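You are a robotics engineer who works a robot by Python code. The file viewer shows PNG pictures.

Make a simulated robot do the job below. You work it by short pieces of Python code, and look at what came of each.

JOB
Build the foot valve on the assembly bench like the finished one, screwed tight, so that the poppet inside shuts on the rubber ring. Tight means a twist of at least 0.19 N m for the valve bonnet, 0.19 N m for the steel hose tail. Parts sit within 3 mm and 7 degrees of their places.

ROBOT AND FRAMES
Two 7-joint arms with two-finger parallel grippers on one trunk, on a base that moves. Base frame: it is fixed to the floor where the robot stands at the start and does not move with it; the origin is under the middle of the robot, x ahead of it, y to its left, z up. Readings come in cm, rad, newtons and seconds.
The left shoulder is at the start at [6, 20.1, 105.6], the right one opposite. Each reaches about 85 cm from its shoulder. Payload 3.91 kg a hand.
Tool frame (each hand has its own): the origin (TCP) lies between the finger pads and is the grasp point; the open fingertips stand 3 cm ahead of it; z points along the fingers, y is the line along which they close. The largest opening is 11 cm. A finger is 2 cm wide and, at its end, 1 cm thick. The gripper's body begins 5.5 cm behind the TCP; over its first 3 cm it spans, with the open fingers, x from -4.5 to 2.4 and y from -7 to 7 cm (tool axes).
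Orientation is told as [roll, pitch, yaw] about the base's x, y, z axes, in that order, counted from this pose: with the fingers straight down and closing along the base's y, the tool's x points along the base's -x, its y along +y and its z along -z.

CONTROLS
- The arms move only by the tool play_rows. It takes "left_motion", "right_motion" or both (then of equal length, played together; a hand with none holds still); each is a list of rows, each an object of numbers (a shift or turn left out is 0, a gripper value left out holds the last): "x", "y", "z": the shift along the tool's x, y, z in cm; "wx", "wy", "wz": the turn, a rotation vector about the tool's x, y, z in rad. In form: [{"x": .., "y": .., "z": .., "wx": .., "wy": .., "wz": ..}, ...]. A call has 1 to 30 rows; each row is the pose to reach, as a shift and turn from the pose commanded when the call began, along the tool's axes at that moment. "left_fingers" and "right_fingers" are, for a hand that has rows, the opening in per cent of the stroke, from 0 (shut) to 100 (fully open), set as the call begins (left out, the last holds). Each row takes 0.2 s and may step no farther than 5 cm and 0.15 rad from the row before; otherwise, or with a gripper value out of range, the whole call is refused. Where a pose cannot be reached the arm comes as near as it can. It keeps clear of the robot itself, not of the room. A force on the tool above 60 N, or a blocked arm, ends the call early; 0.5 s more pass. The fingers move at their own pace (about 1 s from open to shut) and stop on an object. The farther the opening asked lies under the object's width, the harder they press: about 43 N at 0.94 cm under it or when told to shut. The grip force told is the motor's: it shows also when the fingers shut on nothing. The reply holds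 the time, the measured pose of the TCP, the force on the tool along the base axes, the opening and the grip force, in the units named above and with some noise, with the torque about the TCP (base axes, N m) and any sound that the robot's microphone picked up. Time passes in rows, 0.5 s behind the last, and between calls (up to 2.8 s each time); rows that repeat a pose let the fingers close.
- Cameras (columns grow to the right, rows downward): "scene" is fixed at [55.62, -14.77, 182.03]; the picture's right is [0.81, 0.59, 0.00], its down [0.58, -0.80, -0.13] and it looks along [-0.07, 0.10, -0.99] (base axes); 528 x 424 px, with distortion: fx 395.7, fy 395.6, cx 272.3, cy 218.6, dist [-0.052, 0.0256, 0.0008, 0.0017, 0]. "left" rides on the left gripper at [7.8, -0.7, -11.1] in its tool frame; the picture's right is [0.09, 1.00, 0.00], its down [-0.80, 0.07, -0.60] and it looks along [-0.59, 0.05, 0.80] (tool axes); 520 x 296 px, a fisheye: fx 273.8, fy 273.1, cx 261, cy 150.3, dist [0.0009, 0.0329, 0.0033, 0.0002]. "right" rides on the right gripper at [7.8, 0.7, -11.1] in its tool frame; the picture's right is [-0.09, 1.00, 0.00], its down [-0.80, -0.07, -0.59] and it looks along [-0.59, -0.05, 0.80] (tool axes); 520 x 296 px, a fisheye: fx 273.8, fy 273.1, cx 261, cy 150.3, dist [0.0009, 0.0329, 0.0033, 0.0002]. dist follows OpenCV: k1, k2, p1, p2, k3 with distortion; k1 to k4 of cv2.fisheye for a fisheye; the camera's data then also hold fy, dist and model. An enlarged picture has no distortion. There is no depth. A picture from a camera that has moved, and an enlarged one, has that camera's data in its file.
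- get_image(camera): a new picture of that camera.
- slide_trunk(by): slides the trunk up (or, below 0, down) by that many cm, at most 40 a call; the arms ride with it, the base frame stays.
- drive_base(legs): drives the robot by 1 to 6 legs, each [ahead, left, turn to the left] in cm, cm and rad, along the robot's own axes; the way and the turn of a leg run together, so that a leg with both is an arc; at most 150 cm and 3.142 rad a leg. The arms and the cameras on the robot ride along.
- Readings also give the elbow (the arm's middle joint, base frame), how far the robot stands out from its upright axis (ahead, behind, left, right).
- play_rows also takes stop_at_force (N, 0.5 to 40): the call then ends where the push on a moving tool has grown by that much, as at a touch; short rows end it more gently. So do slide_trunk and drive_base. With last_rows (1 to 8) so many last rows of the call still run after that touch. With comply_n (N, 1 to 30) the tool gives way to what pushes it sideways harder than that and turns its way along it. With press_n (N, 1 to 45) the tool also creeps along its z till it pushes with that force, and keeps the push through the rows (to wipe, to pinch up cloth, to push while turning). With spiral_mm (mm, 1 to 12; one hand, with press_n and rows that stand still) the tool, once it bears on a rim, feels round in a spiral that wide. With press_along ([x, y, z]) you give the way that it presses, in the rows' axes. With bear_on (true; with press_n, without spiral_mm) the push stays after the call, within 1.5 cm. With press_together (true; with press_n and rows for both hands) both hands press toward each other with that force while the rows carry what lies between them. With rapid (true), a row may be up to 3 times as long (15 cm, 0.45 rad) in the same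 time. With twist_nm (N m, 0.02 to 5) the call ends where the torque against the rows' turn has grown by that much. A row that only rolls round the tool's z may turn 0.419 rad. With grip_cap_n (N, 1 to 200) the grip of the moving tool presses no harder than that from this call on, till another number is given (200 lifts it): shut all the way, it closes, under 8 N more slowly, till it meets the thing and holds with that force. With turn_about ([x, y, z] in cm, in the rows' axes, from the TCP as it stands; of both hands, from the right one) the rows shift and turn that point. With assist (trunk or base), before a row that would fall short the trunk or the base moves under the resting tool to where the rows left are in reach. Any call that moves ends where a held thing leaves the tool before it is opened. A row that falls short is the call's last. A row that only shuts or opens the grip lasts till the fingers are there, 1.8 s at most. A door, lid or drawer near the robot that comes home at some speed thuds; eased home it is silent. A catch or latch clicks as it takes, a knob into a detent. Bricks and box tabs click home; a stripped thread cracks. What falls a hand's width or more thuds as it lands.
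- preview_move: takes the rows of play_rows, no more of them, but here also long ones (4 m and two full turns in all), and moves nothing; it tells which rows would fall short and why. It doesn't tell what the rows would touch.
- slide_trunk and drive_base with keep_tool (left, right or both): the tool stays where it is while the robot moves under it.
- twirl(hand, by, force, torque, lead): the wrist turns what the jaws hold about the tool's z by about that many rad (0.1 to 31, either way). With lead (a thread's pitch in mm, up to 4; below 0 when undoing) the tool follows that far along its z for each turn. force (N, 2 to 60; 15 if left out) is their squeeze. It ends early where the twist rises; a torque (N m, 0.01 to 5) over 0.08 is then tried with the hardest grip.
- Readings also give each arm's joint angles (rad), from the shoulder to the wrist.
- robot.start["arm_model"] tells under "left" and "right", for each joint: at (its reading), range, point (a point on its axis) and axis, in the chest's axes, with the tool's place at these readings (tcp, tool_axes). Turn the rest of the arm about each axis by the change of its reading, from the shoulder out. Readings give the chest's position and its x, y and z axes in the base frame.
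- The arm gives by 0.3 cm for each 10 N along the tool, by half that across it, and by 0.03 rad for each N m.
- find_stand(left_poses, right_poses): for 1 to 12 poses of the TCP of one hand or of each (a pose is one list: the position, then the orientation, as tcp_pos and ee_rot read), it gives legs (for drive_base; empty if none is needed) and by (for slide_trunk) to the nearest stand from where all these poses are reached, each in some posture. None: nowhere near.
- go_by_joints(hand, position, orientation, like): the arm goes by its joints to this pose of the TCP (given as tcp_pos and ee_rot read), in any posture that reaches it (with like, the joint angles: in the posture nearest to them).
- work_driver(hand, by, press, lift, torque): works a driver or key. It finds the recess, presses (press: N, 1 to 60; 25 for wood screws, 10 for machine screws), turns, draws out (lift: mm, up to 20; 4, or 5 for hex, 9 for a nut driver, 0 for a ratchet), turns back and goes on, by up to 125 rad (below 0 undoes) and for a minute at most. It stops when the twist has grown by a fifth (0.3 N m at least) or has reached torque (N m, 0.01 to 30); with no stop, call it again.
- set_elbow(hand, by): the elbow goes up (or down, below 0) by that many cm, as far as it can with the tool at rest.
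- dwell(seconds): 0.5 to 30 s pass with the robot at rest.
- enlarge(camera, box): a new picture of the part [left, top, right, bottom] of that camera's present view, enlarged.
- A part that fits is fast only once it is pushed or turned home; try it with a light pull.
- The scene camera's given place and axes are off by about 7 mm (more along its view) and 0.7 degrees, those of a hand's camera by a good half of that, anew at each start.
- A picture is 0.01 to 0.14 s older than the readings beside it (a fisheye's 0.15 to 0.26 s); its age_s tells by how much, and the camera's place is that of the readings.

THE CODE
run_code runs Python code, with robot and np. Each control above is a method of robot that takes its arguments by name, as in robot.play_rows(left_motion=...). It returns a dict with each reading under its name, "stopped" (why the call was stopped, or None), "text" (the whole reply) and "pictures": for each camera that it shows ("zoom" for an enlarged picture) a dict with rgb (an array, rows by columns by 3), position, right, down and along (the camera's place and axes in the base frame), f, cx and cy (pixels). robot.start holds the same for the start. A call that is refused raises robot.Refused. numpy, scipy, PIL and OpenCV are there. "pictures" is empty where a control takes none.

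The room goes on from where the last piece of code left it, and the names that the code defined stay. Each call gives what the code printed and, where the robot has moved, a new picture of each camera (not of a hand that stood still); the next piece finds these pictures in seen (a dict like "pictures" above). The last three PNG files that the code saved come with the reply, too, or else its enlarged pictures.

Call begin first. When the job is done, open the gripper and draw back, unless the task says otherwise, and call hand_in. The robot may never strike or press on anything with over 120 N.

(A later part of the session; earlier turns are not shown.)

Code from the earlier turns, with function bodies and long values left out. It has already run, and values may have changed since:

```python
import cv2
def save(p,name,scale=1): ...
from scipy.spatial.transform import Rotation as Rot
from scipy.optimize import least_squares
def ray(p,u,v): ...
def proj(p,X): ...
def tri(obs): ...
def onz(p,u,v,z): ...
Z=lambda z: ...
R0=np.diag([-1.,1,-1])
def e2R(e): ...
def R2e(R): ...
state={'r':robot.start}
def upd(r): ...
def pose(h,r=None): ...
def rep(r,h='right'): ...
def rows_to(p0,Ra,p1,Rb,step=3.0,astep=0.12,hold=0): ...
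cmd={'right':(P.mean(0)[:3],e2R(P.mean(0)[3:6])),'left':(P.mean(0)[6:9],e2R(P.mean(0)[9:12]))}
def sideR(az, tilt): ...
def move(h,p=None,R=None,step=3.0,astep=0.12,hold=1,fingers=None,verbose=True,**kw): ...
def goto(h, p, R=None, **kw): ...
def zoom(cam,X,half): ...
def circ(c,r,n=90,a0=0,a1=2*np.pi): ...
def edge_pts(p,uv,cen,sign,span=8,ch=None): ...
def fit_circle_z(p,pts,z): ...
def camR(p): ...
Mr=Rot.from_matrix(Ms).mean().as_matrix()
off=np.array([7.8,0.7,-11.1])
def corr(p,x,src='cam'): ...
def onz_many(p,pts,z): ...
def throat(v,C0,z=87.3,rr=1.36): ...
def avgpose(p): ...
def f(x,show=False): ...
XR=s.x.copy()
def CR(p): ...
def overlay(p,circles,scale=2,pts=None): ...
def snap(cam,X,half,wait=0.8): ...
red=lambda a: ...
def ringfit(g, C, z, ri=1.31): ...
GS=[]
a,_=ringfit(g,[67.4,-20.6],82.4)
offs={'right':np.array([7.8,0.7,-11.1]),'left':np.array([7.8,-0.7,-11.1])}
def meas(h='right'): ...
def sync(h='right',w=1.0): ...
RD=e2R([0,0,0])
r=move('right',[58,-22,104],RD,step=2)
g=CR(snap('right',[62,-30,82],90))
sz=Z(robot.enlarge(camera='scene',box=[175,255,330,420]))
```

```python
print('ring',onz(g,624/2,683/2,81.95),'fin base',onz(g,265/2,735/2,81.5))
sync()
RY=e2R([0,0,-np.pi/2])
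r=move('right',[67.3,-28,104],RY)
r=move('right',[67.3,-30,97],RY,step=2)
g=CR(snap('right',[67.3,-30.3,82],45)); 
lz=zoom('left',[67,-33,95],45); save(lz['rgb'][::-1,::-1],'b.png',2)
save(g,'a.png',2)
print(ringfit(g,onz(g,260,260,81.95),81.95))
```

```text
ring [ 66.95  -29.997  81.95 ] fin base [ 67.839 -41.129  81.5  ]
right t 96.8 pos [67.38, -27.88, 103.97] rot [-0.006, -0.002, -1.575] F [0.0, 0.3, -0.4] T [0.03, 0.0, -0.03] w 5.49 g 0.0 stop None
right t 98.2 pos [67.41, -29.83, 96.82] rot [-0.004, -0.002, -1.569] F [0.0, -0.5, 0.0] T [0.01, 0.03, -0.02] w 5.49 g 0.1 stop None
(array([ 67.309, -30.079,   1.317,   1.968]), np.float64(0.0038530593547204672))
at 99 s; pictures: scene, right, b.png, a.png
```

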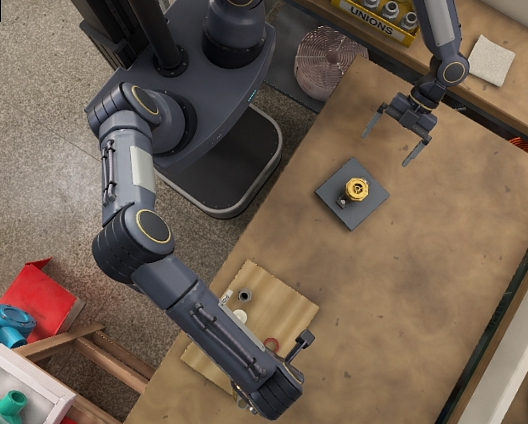

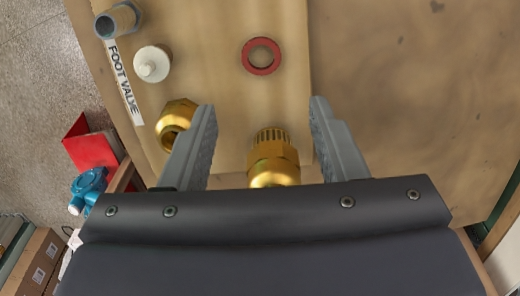

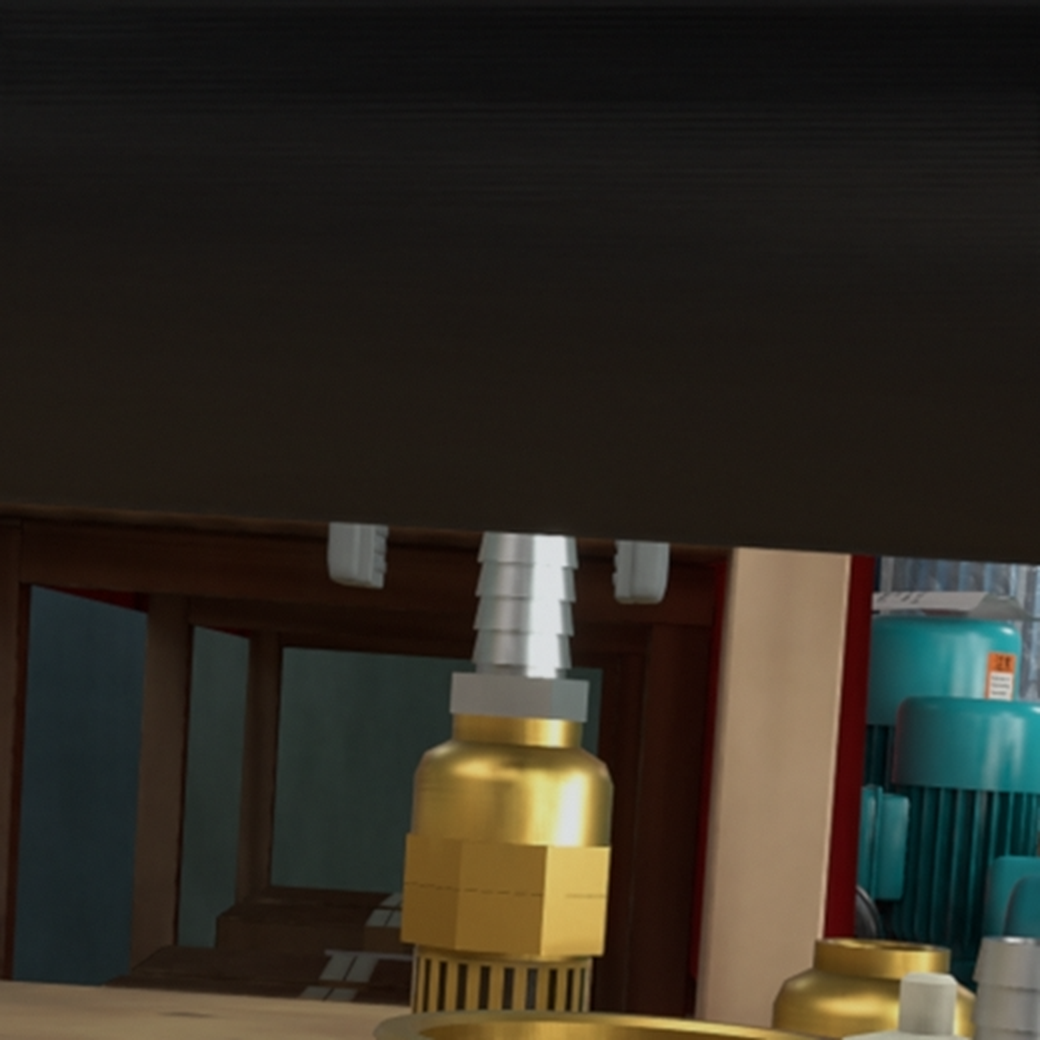

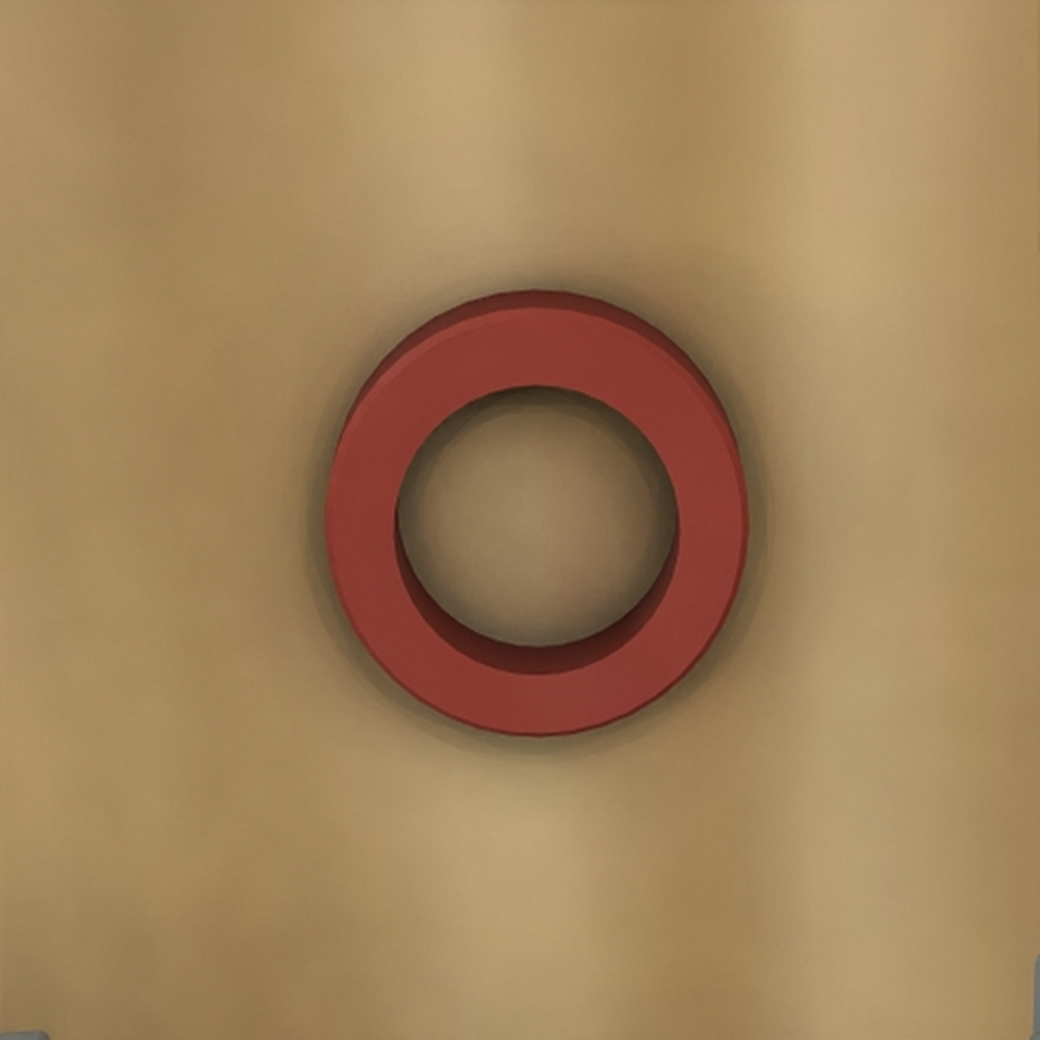

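```python
sync(w=0.7)
r=move('right',[67.3,-30.08,89],RY,step=1,stop_at_force=4)
g=CR(snap('right',[67.3,-30.1,82],50)); a,_=ringfit(g,[67.3,-30.1],81.95); print(a,sync(w=0.7))
r=move('right',[a[0],a[1],85.5],RY,step=0.5,stop_at_force=4)
g=CR(snap('right',[67.3,-30.1,82],70)); save(g,'a.png',2)
a,_=ringfit(g,[67.3,-30.1],81.95); print(a,meas()[0])
```

```text
right t 102.5 pos [67.31, -29.98, 88.98] rot [0.0, 0.004, -1.57] F [-0.9, -0.1, -0.5] T [-0.03, 0.0, 0.0] w 5.49 g 0.1 stop None
[ 67.297 -30.058   1.317   1.969] [ 67.295 -30.095  88.979]
right t 105.1 pos [67.05, -29.95, 85.58] rot [0.002, 0.004, -1.57] F [0.5, 0.1, -0.5] T [0.01, 0.03, 0.01] w 5.49 g 0.0 stop None
[ 67.282 -30.05    1.308   1.954] [ 67.211 -30.103  85.602]
at 106 s; pictures: scene, right, a.png
```

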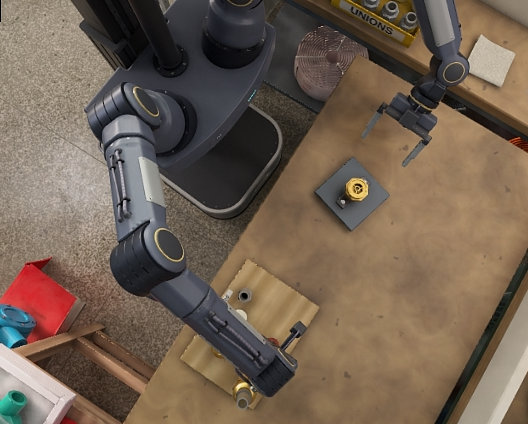

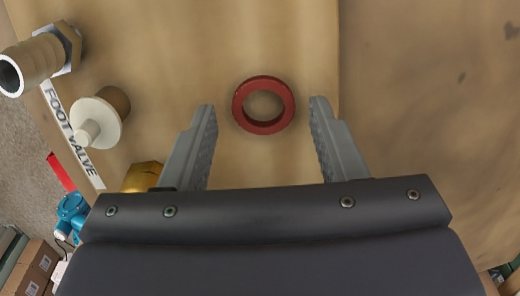

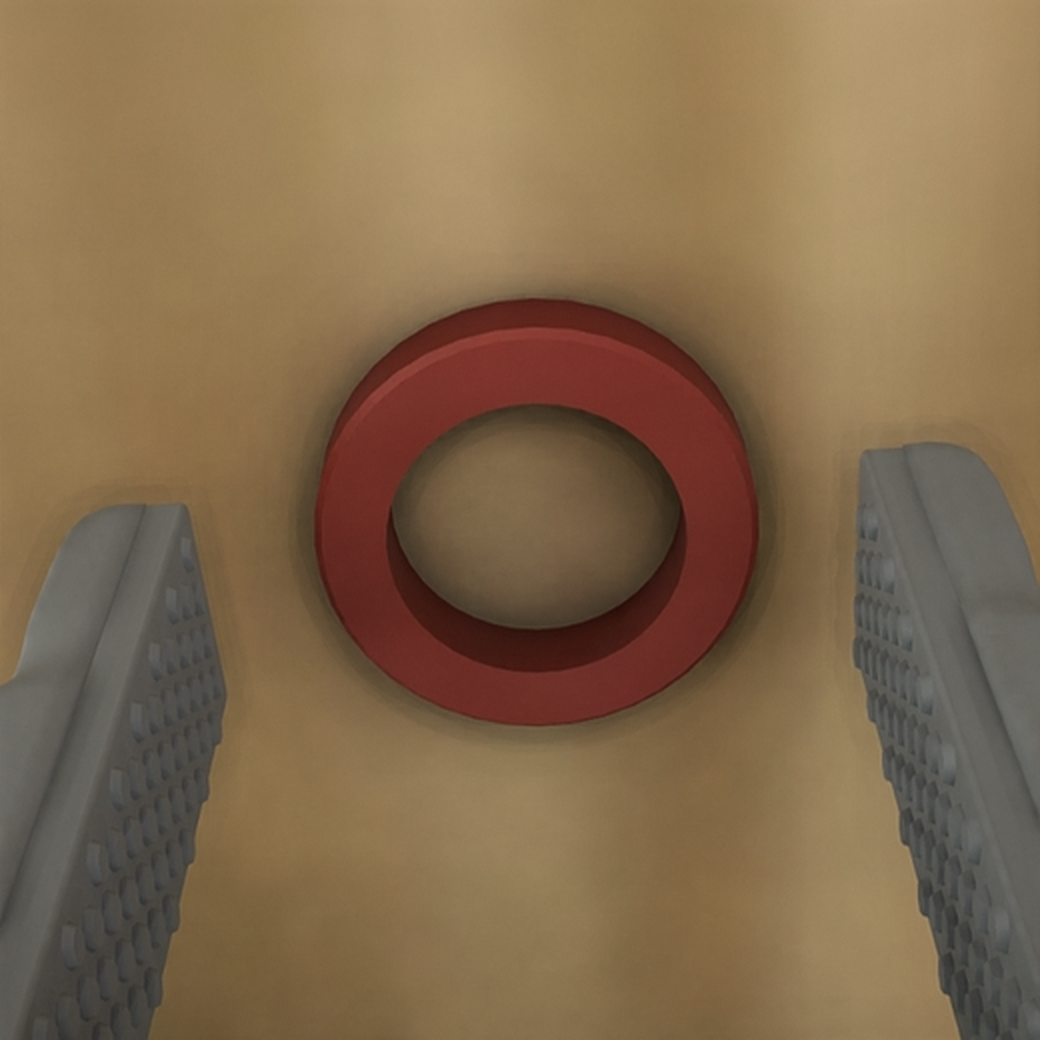

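```python
Rcam_t=Mr@Rot.from_rotvec(XR[3:6]).as_matrix(); pcam_t=off+Mr@XR[:3]
def toolcam(p): return dict(p,position=pcam_t,right=Rcam_t[:,0],down=Rcam_t[:,1],along=Rcam_t[:,2])
tc=toolcam(g)
for q in [(186,505),(226,695),(861,452),(853,645)]:
    print([onz(tc,q[0]/2-.25,q[1]/2-.25,z) for z in (2.8,3.0,3.2)])
sync(w=0.7)
r=move('right',[67.29,-30.05,83.6],RY,step=0.08,stop_at_force=3,hold=0)
print(r['text'][:300]); 
r=upd(robot.dwell(seconds=1)); print(r['right_mean force'],meas()[0])
g=CR(snap('right',[67.3,-30.1,82],70)); save(g,'a.png',2)
a,_=ringfit(g,[67.3,-30.1],81.95); print(a)
```

```text
[array([ 1.119, -2.719,  2.8  ]), array([ 1.021, -2.767,  3.   ]), array([ 0.924, -2.815,  3.2  ])]
[array([-0.73 , -2.731,  2.8  ]), array([-0.854, -2.779,  3.   ]), array([-0.978, -2.827,  3.2  ])]
[array([1.088, 2.776, 2.8  ]), array([0.989, 2.807, 3.   ]), array([0.891, 2.838, 3.2  ])]
[array([-0.721,  2.739,  2.8  ]), array([-0.845,  2.77 ,  3.   ]), array([-0.969,  2.8  ,  3.2  ])]
   [cmd reset] 
right t 110.7 pos [67.35, -29.99, 84.33] rot [0.002, 0.003, -1.57] F [-0.1, 0.9, 0.7] T [-0.01, 0.0, 0.01] w 5.49 g 0.0 stop stopped in row 21 (right hand): the force on the tool changed by as much as was asked; the commanded pose now lies on the row's line, as far along as the tool got
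clock: 110.7
left_tcp_pos: [61.49, 27.17, 89.49]
left_ee_rot: [-0.002, -0.834, -1.567]
left_contact_force: [0.3, 0.2, -0.6]
left_wrist_torque: [-0.04, 0.01, 0.02]
left_width: 11.0
left_gripper_force: 0.1
left_joint angles: [0.424, 0.873, 0.333, 1.468, 0.276, 0.944, -1.939]
left_elbow: [37.49, 49.63,
[0.24, -0.02, -0.04] [ 67.377 -30.066  84.249]
[ 67.368 -30.039   1.308   1.959]
at 112 s; pictures: scene, right, a.png
```

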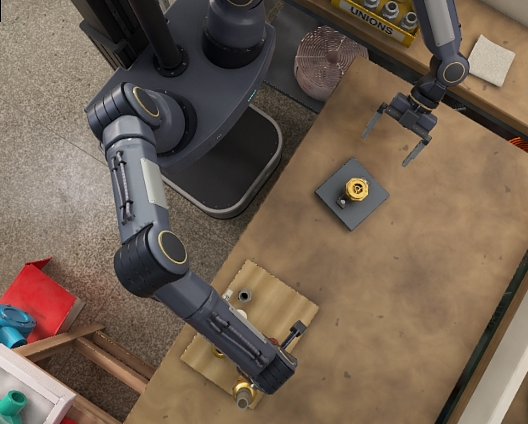

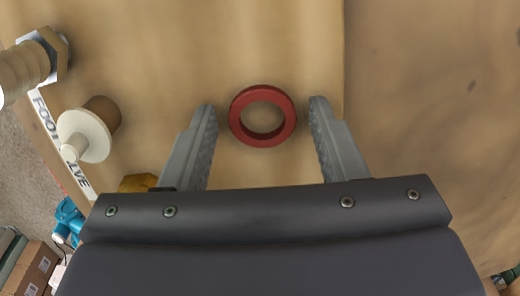

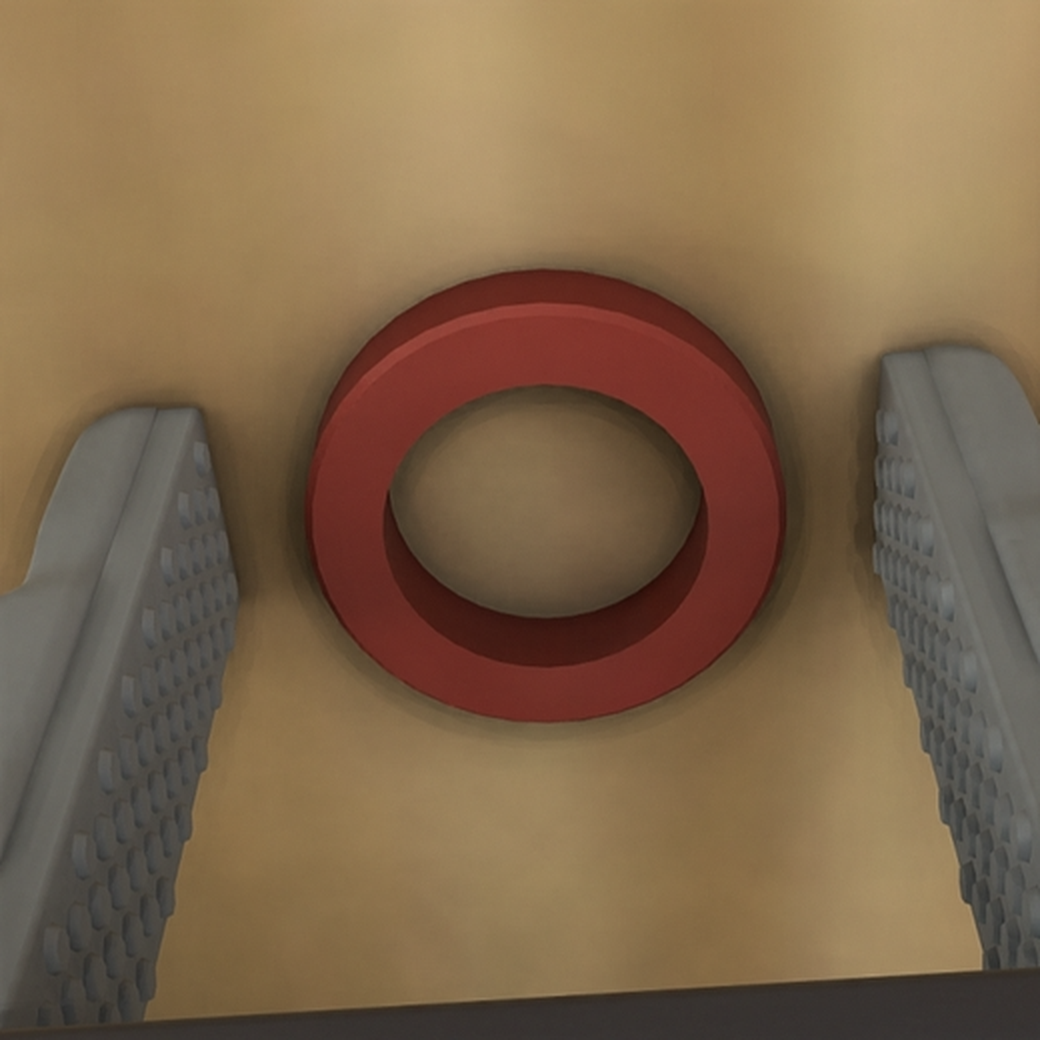

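```python
def HC(p):
    # camera in a frame fixed to the hand: origin TCP, axes as the base's at yaw 0
    Rc=R0@Rcam_t
    return dict(p,position=R0@pcam_t,right=Rc[:,0],down=Rc[:,1],along=Rc[:,2])
def scale_to(p,C,r_est,r_true): return p['position']+(np.array(C)-p['position'])*r_true/r_est
def ring_h(g,z0=-2.3,C0=(0,0)):
    h=HC(g); a,e=ringfit(h,C0,z0); return scale_to(h,[a[0],a[1],z0],a[2],1.315),a,e
print(ring_h(g))
def rel(d,h='right',**kw):
    return move(h,cmd[h][0]+np.array(d,float),cmd[h][1],**kw)
r=rel([0,0,0.22])
g=snap('right',[67.3,-30.1,82],70); print(ring_h(g,-2.5))
```

```text
(array([ 0.009, -0.012, -2.335]), array([-0.012, -0.011,  1.312,  1.962]), np.float64(0.004948601057146562))
right t 113.0 pos [67.32, -30.0, 84.51] rot [0.004, -0.001, -1.571] F [-0.1, -0.2, 0.0] T [0.03, -0.01, 0.0] w 5.49 g 0.1 stop None
(array([ 0.109, -0.054, -2.602]), array([ 0.049, -0.049,  1.305,  1.959]), np.float64(0.003912417608676333))
at 114 s; pictures: scene, 222_zoom.png
```

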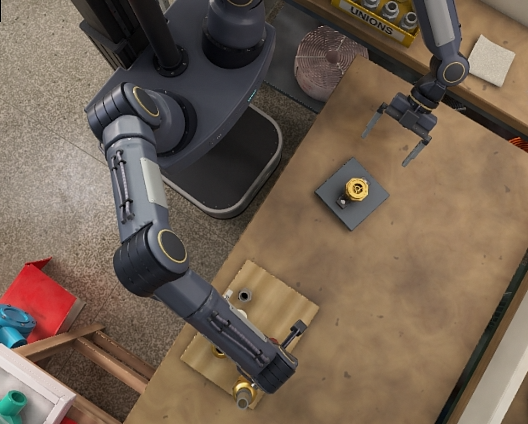

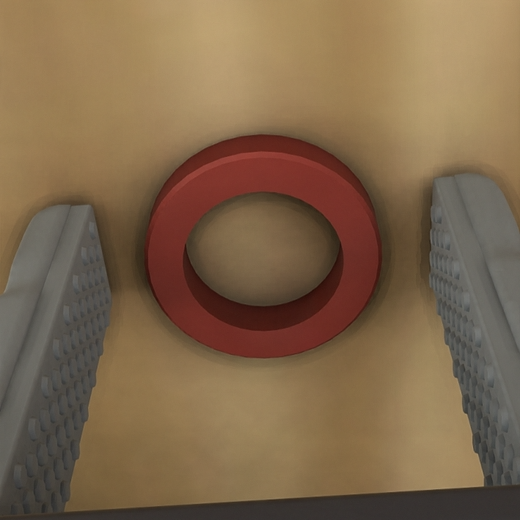

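```python
r=rel([0,0,0],fingers=0,hold=8,grip_cap_n=12)
g=snap('right',[67.3,-30.1,82],70); print(ring_h(g,-2.6))
r=rel([0,0,3],step=0.6)
g2=snap('right',[67.3,-30.1,85],70); print(ring_h(g2,-2.6))
save(np.hstack([g['rgb'],g2['rgb']]),'a.png',1.5)
```

```text
right t 117.0 pos [67.28, -29.99, 84.43] rot [0.001, -0.005, -1.572] F [-0.2, 0.0, 0.1] T [0.01, 0.0, 0.0] w 3.95 g 10.2 stop None
(array([ 0.157, -0.   , -2.577]), array([ 0.171, -0.001,  1.317,  1.971]), np.float64(0.0052514376823363795))
right t 119.2 pos [67.34, -30.07, 87.43] rot [0.001, -0.005, -1.572] F [-0.2, -0.3, -0.8] T [0.0, 0.01, 0.01] w 3.95 g 9.9 stop None
(array([ 0.059,  0.017, -2.403]), array([0.175, 0.008, 1.334, 1.973]), np.float64(0.0037078606075061638))
at 120 s; pictures: scene, right, a.png
```

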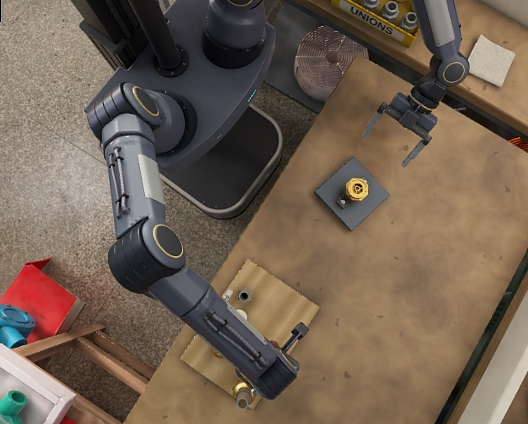

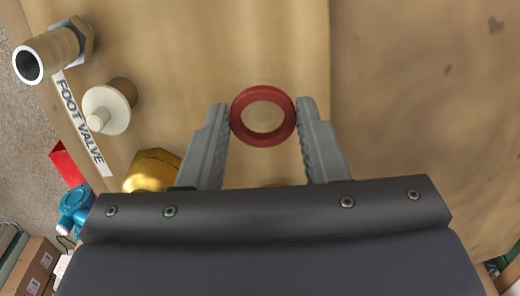

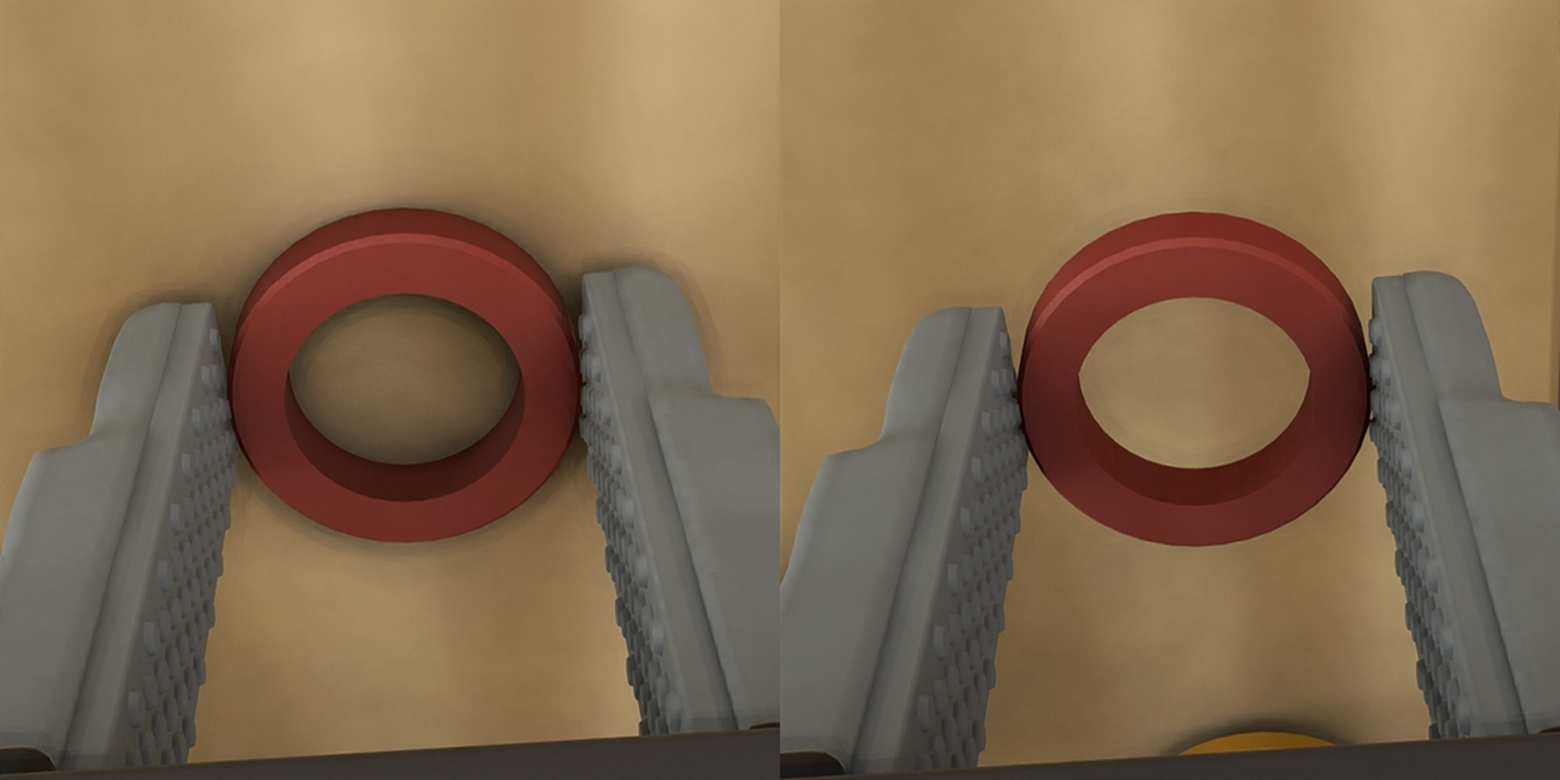

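```python
sync(w=0.7)
r=move('right',[67.3,-29,100],RY,step=1.5)
r=move('right',[63,-5,100],RD,step=2,astep=0.08)
sync(w=0.7)
r=move('right',[61.54,13.14,97],RD,step=1.5)
sync(w=0.7)
r=move('right',[61.54,13.14,92.6],RD,step=0.7,stop_at_force=3)
g=snap('right',[61.7,13.1,88.3],60)
l=zoom('left',[61.7,13.1,88.5],40)
save(g,'a.png',2); save(l['rgb'][::-1,::-1],'b.png',2); print(ring_h(g,-2.6),meas()[0])
```

```text
right t 122.3 pos [67.4, -28.96, 100.05] rot [0.003, -0.005, -1.572] F [-0.6, 0.2, -0.4] T [0.01, 0.02, -0.01] w 3.95 g 9.8 stop None
right t 126.9 pos [62.96, -4.8, 99.79] rot [-0.007, -0.001, -0.004] F [-0.6, 0.1, -0.2] T [0.01, 0.01, 0.03] w 3.95 g 10.0 stop None
right t 130.6 pos [61.45, 13.27, 96.91] rot [-0.003, -0.004, 0.006] F [-0.2, 0.2, 1.1] T [0.01, 0.03, -0.01] w 3.95 g 10.0 stop None
right t 132.8 pos [61.4, 13.13, 92.56] rot [0.005, 0.003, 0.005] F [0.0, -0.6, -0.3] T [0.03, 0.03, 0.01] w 3.95 g 10.0 stop None
(array([ 0.122,  0.004, -2.514]), array([0.173, 0.   , 1.323, 1.969]), np.float64(0.0075350551798127885)) [61.412 13.131 92.637]
at 134 s; pictures: scene, right, a.png, b.png
```

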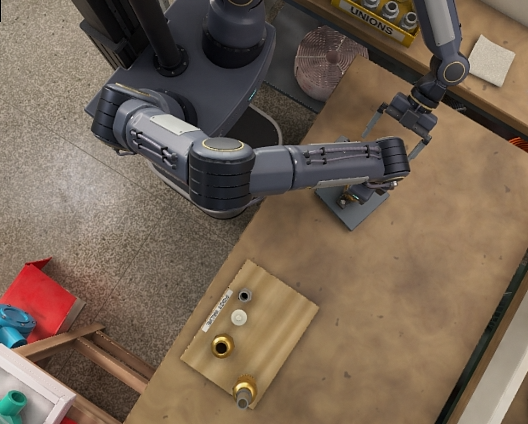

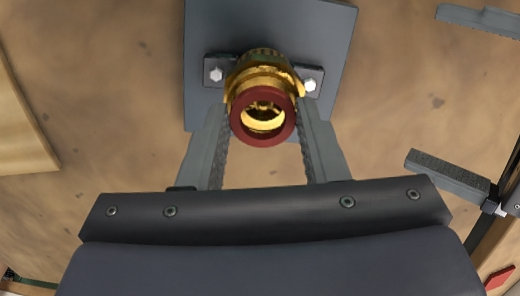

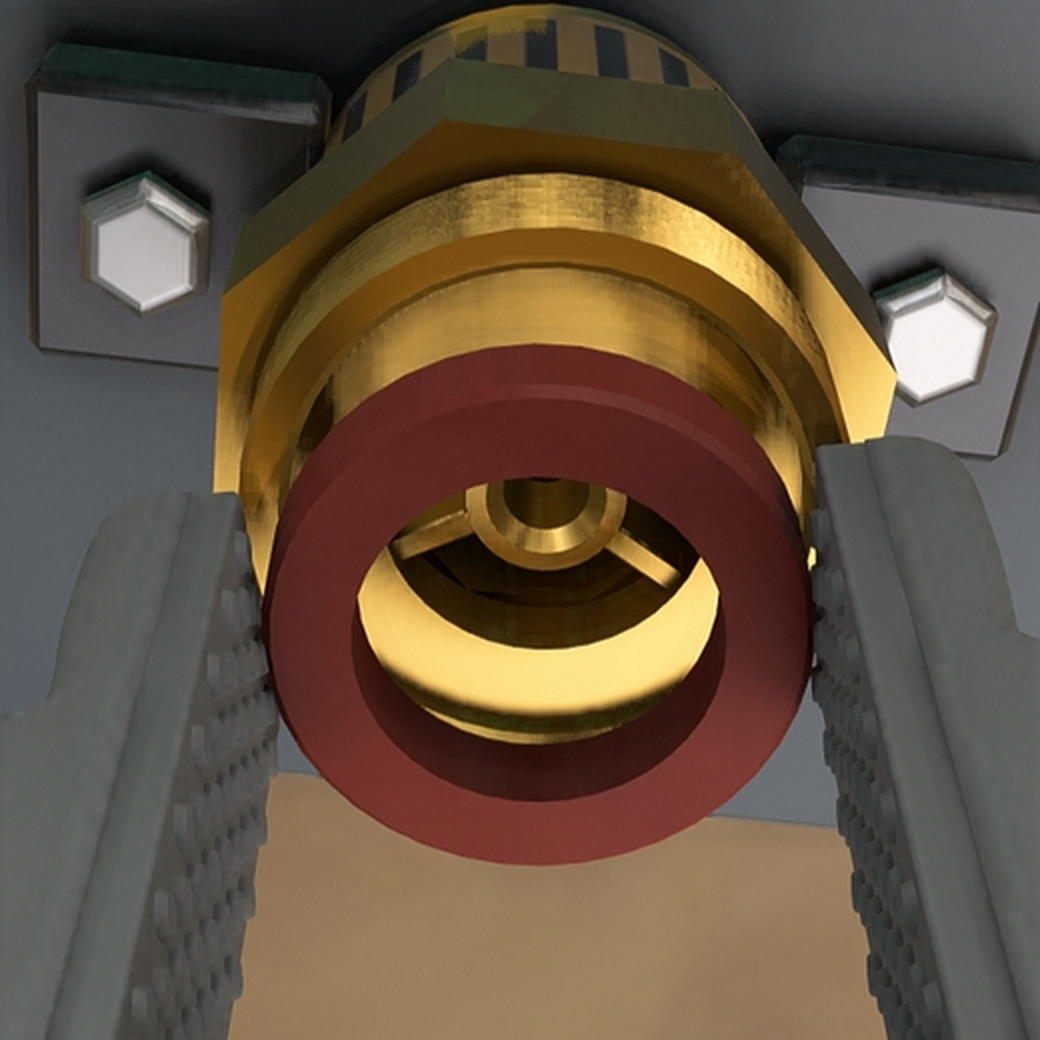

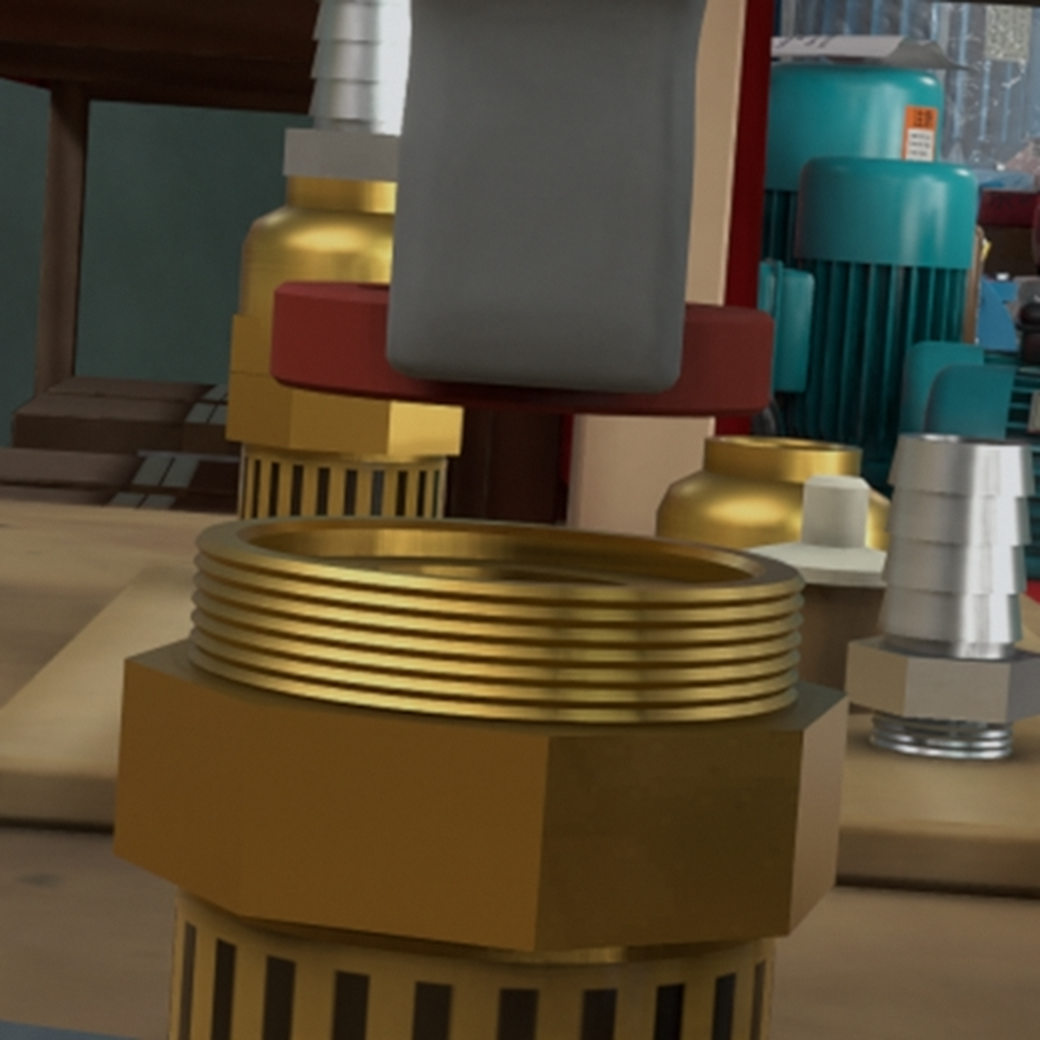

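```python
def ony(p,u,v,y=13.14):
    o,d=ray(p,u,v); return o+d*(y-o[1])/d[1]
def side(l,U,V,y=13.14,s=2):
    H,W=l['rgb'].shape[:2]
    return ony(l,W-1-((U+.5)/s-.5),H-1-((V+.5)/s-.5),y)
for nm,A,Bq in [('ring',(272,335),(774,365)),('ringbot',(274,380),(770,412)),('rim',(196,545),(804,585)),('thread',(191,620),(801,655))]:
    a,b=side(l,*A),side(l,*Bq); print(nm,(a+b)/2,np.linalg.norm(a-b))
def arcfit(h,C,arcs,spans=(10,5,3),fixz=None):
    # arcs: (dz, radius, mid angle from the far side, half angle, sign[, channel]); fits x,y(,z) of C
    C=np.array(C,float); az=np.arctan2(*(C-h['position'])[[1,0]])
    for span in spans:
        PP=[]
        for dz,rr,mid,ha,sg,*ch in arcs:
            c=C+[0,0,dz]
            PP.append(edge_pts(h,proj(h,circ(c,rr,40,az+mid-ha,az+mid+ha)),proj(h,c)[0],sg,span,ch[0] if ch else None))
        def ff(a):
            z=C[2] if fixz else a[2]
            return np.concatenate([np.hypot(*(onz_many(h,P,z+ar[0])[:,:2]-a[:2]).T)-ar[1] for P,ar in zip(PP,arcs) if len(P)])
        s=least_squares(ff,C[:2] if fixz else C,loss='cauchy',f_scale=0.015); C[:len(s.x)]=s.x
    return C,np.median(np.abs(s.fun)),np.vstack([P for P in PP if len(P)])
h=HC(g)
barcs=[(0,1.335,0,1.2,+1),(0,0.65,0,1.2,-1),(0.3,2.365,np.pi,1.1,0)]
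C,e,pts=arcfit(h,[0.3,0.05,-5.1],barcs,fixz=True); print(C,e)
C,e,pts=arcfit(h,C,barcs); print(C,e)
save(overlay(h,[(C,1.335),(C,0.65),(C+[0,0,.3],2.365),(C+[0,0,.3],2.11)],pts=pts),'a.png')
```

```text
ring [61.759 13.14  89.844] 3.9707606630546293
ringbot [61.742 13.14  89.481] 3.9293839182657506
rim [61.827 13.14  88.127] 4.8424572556073935
thread [61.819 13.14  87.546] 4.866230958658078
[ 0.29   0.073 -5.1  ] 0.012456466843470126
[ 0.231  0.075 -4.918] 0.0033700386962518536
at 134 s; pictures: a.png
```

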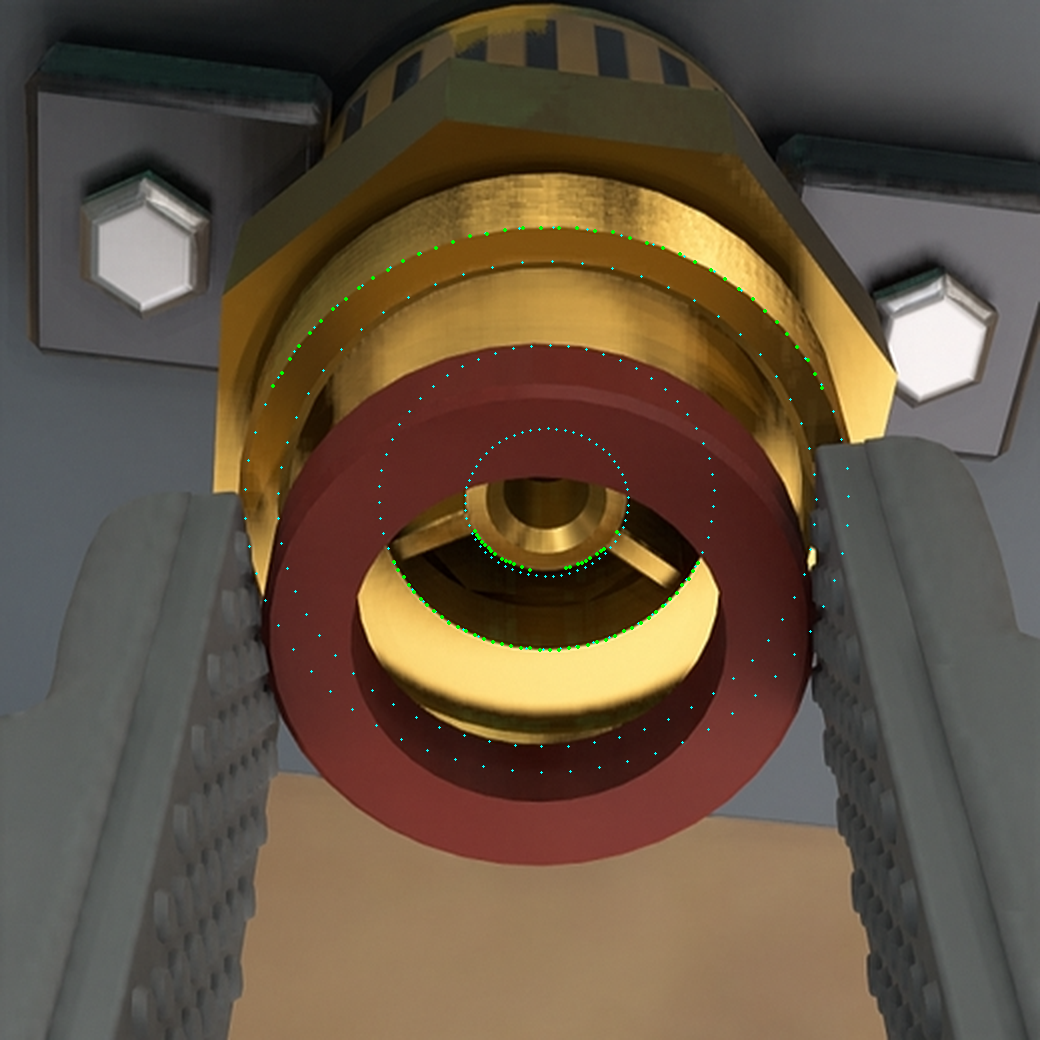

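```python
barcs=[(0,1.335,0,1.0,+1),(0.3,2.365,np.pi,1.0,0)]
def check_ring(C0):
    g=snap('right',[61.7,13.1,88.3],60); l=zoom('left',[61.7,13.1,88.5],40)
    h=HC(g); C,e,pts=arcfit(h,C0,barcs,spans=(16,8,4,3)); print('body in hand',C,e)
    save(np.hstack([overlay(h,[(C,1.335),(C+[0,0,.3],2.365)],pts=pts),cv2.resize(l['rgb'][::-1,::-1],None,fx=2,fy=2,interpolation=cv2.INTER_CUBIC)]),'a.png')
    return C,g,l
r=rel([0.06,0.075,-1.05],step=0.25,stop_at_force=3)
C,g,l=check_ring([0.17,0,-3.87])
```

```text
right t 135.0 pos [61.46, 13.18, 91.68] rot [0.005, 0.001, 0.005] F [-0.2, -0.6, -0.1] T [0.05, 0.01, -0.02] w 3.95 g 10.6 stop None
body in hand [ 0.231  0.031 -3.882] 0.003206774244021604
at 136 s; pictures: scene, right
```

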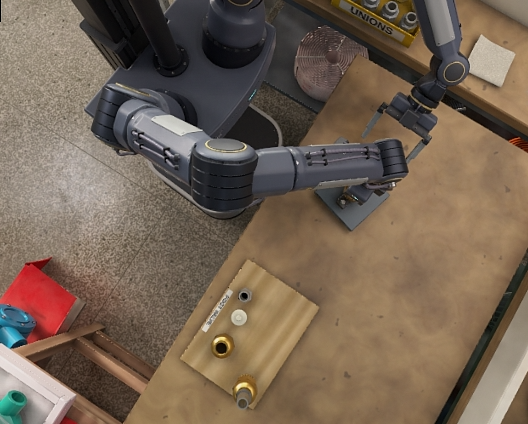

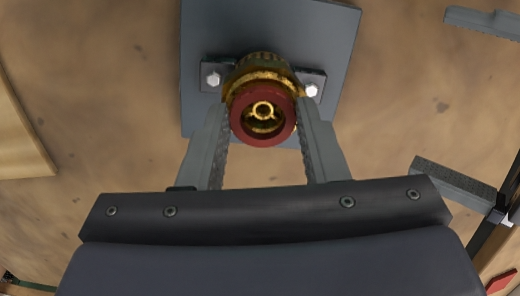

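View /workdir/runs/start0/a.png

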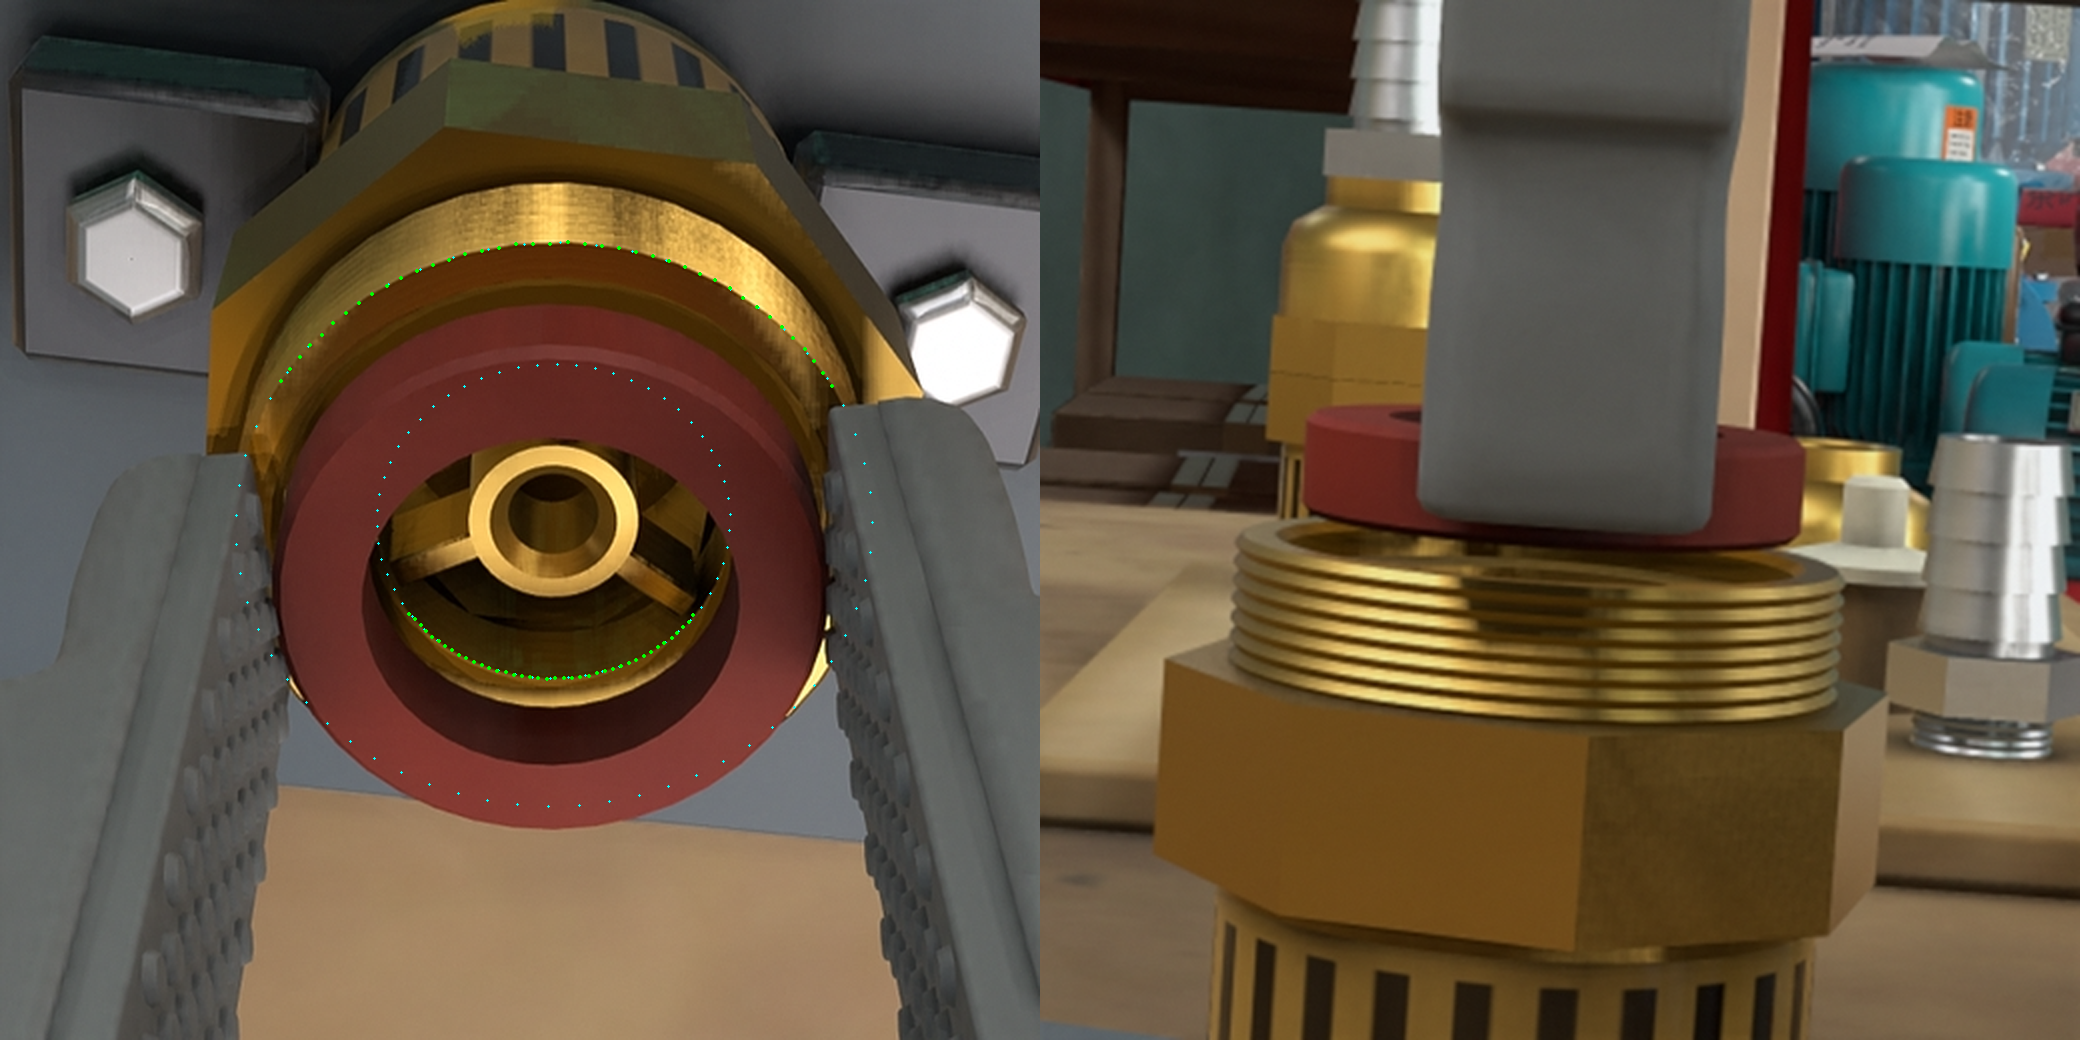

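```python
def both(g,l,name='a.png',gi=None):
    A=g['rgb'] if gi is None else gi
    A=cv2.resize(A,(780,780),interpolation=cv2.INTER_AREA if A.shape[0]>780 else cv2.INTER_CUBIC)
    save(np.hstack([A,cv2.resize(l['rgb'][::-1,::-1],(780,780),interpolation=cv2.INTER_CUBIC)]),name)
def path(pts,h='right',**kw):
    # rows through base-frame offsets from the commanded pose, orientation kept
    p0,R=cmd[h]; rows=[dict(zip('xyz',map(float,R.T@np.array(d,float)))) for d in pts]
    r=upd(robot.play_rows(**{h+'_motion':rows},**kw))
    if r['stopped'] or 'press_n' in kw or 'comply_n' in kw: cmd[h]=pose(h,r)
    else: cmd[h]=(p0+np.array(pts[-1],float),R)
    rep(r,h); return r
r=path([[0.06,0.03,-0.05*i] for i in range(0,17)],stop_at_force=3)
g=snap('right',[61.7,13.1,88.3],60); l=zoom('left',[61.7,13.1,88.5],40); print(state['r']['right_mean force'])
both(g,l)
```

```text
right t 139.3 pos [61.59, 13.21, 91.2] rot [0.005, 0.003, 0.005] F [0.0, -0.1, -0.6] T [0.01, -0.01, 0.0] w 3.95 g 10.4 stop stopped in row 15 (right hand): the force on the tool changed by as much as was asked; the commanded pose now lies on the row's line, as far along as the tool got
[0.14, 0.14, 0.04]
at 140 s; pictures: scene, right, a.png
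```

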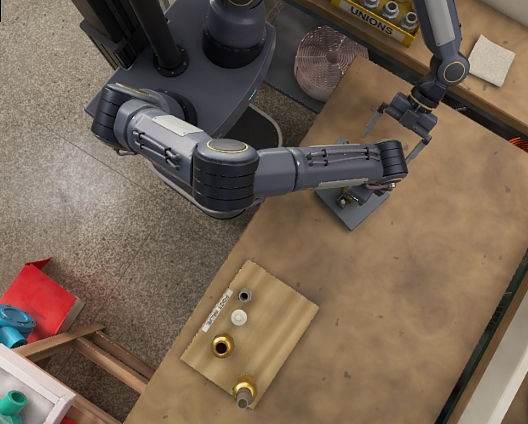

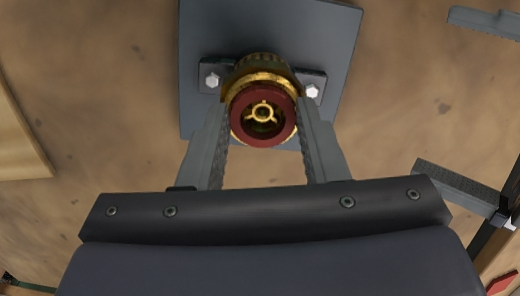

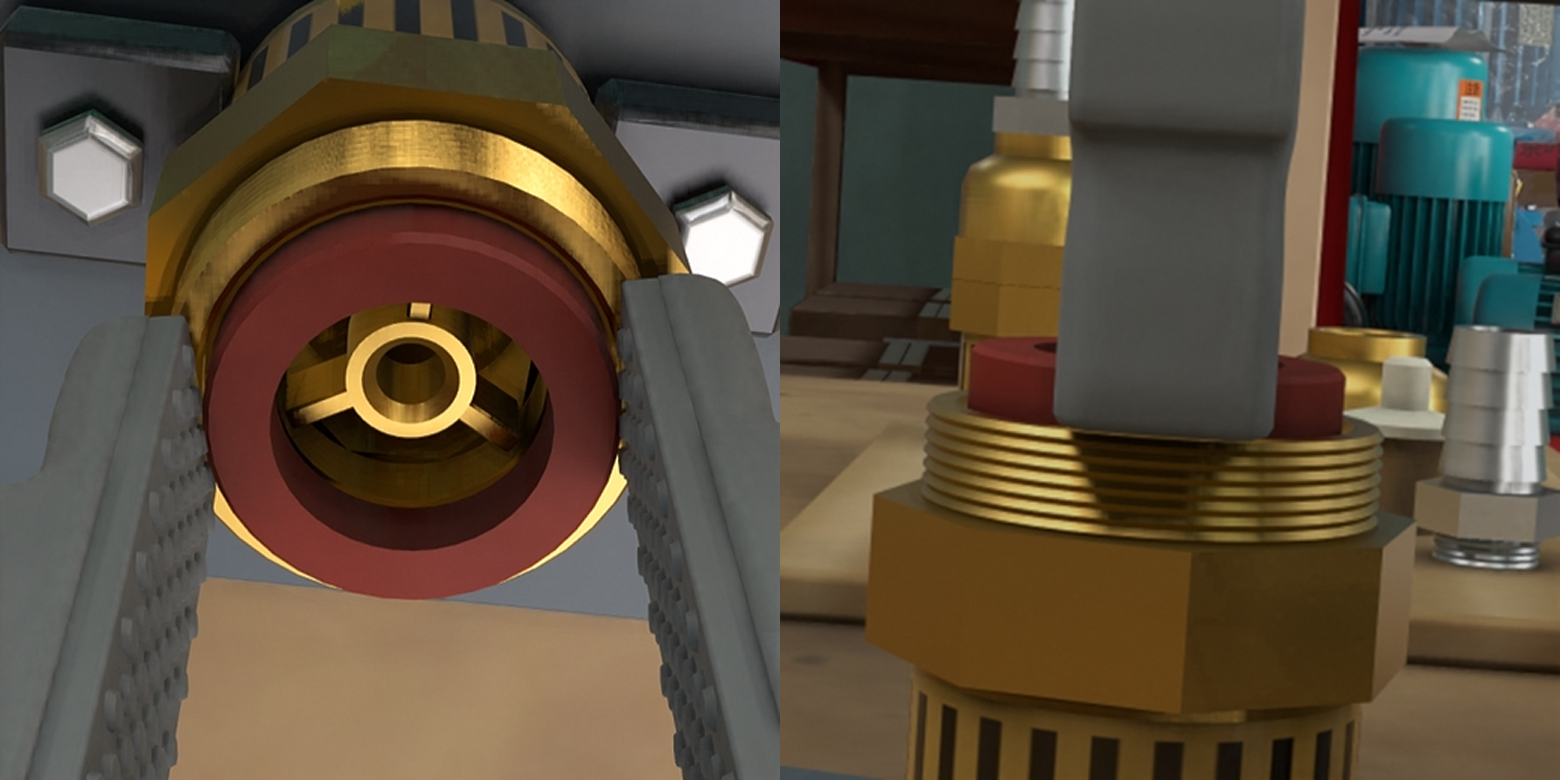

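```python
r=rel([0,0,0],fingers=48,hold=5)
r=rel([0,0,3],step=0.5)
g=snap('right',[61.7,13.1,88.3],50); l=zoom('left',[61.7,13.1,88.5],40)
both(g,l)
print(ring_h(g,-5.7,(0.15,0)))
```

```text
right t 141.6 pos [61.56, 13.14, 91.23] rot [0.005, 0.003, 0.005] F [0.7, -0.8, 0.3] T [-0.01, 0.0, -0.01] w 5.24 g 0.1 stop None
right t 143.2 pos [61.47, 13.2, 94.06] rot [0.005, 0.003, 0.005] F [-0.5, -0.8, 0.3] T [0.04, 0.02, 0.0] w 5.24 g 0.1 stop None
(array([ 0.175,  0.067, -5.617]), array([0.215, 0.065, 1.321, 1.988]), np.float64(0.006434464048073796))
at 144 s; pictures: scene, right, a.png
```

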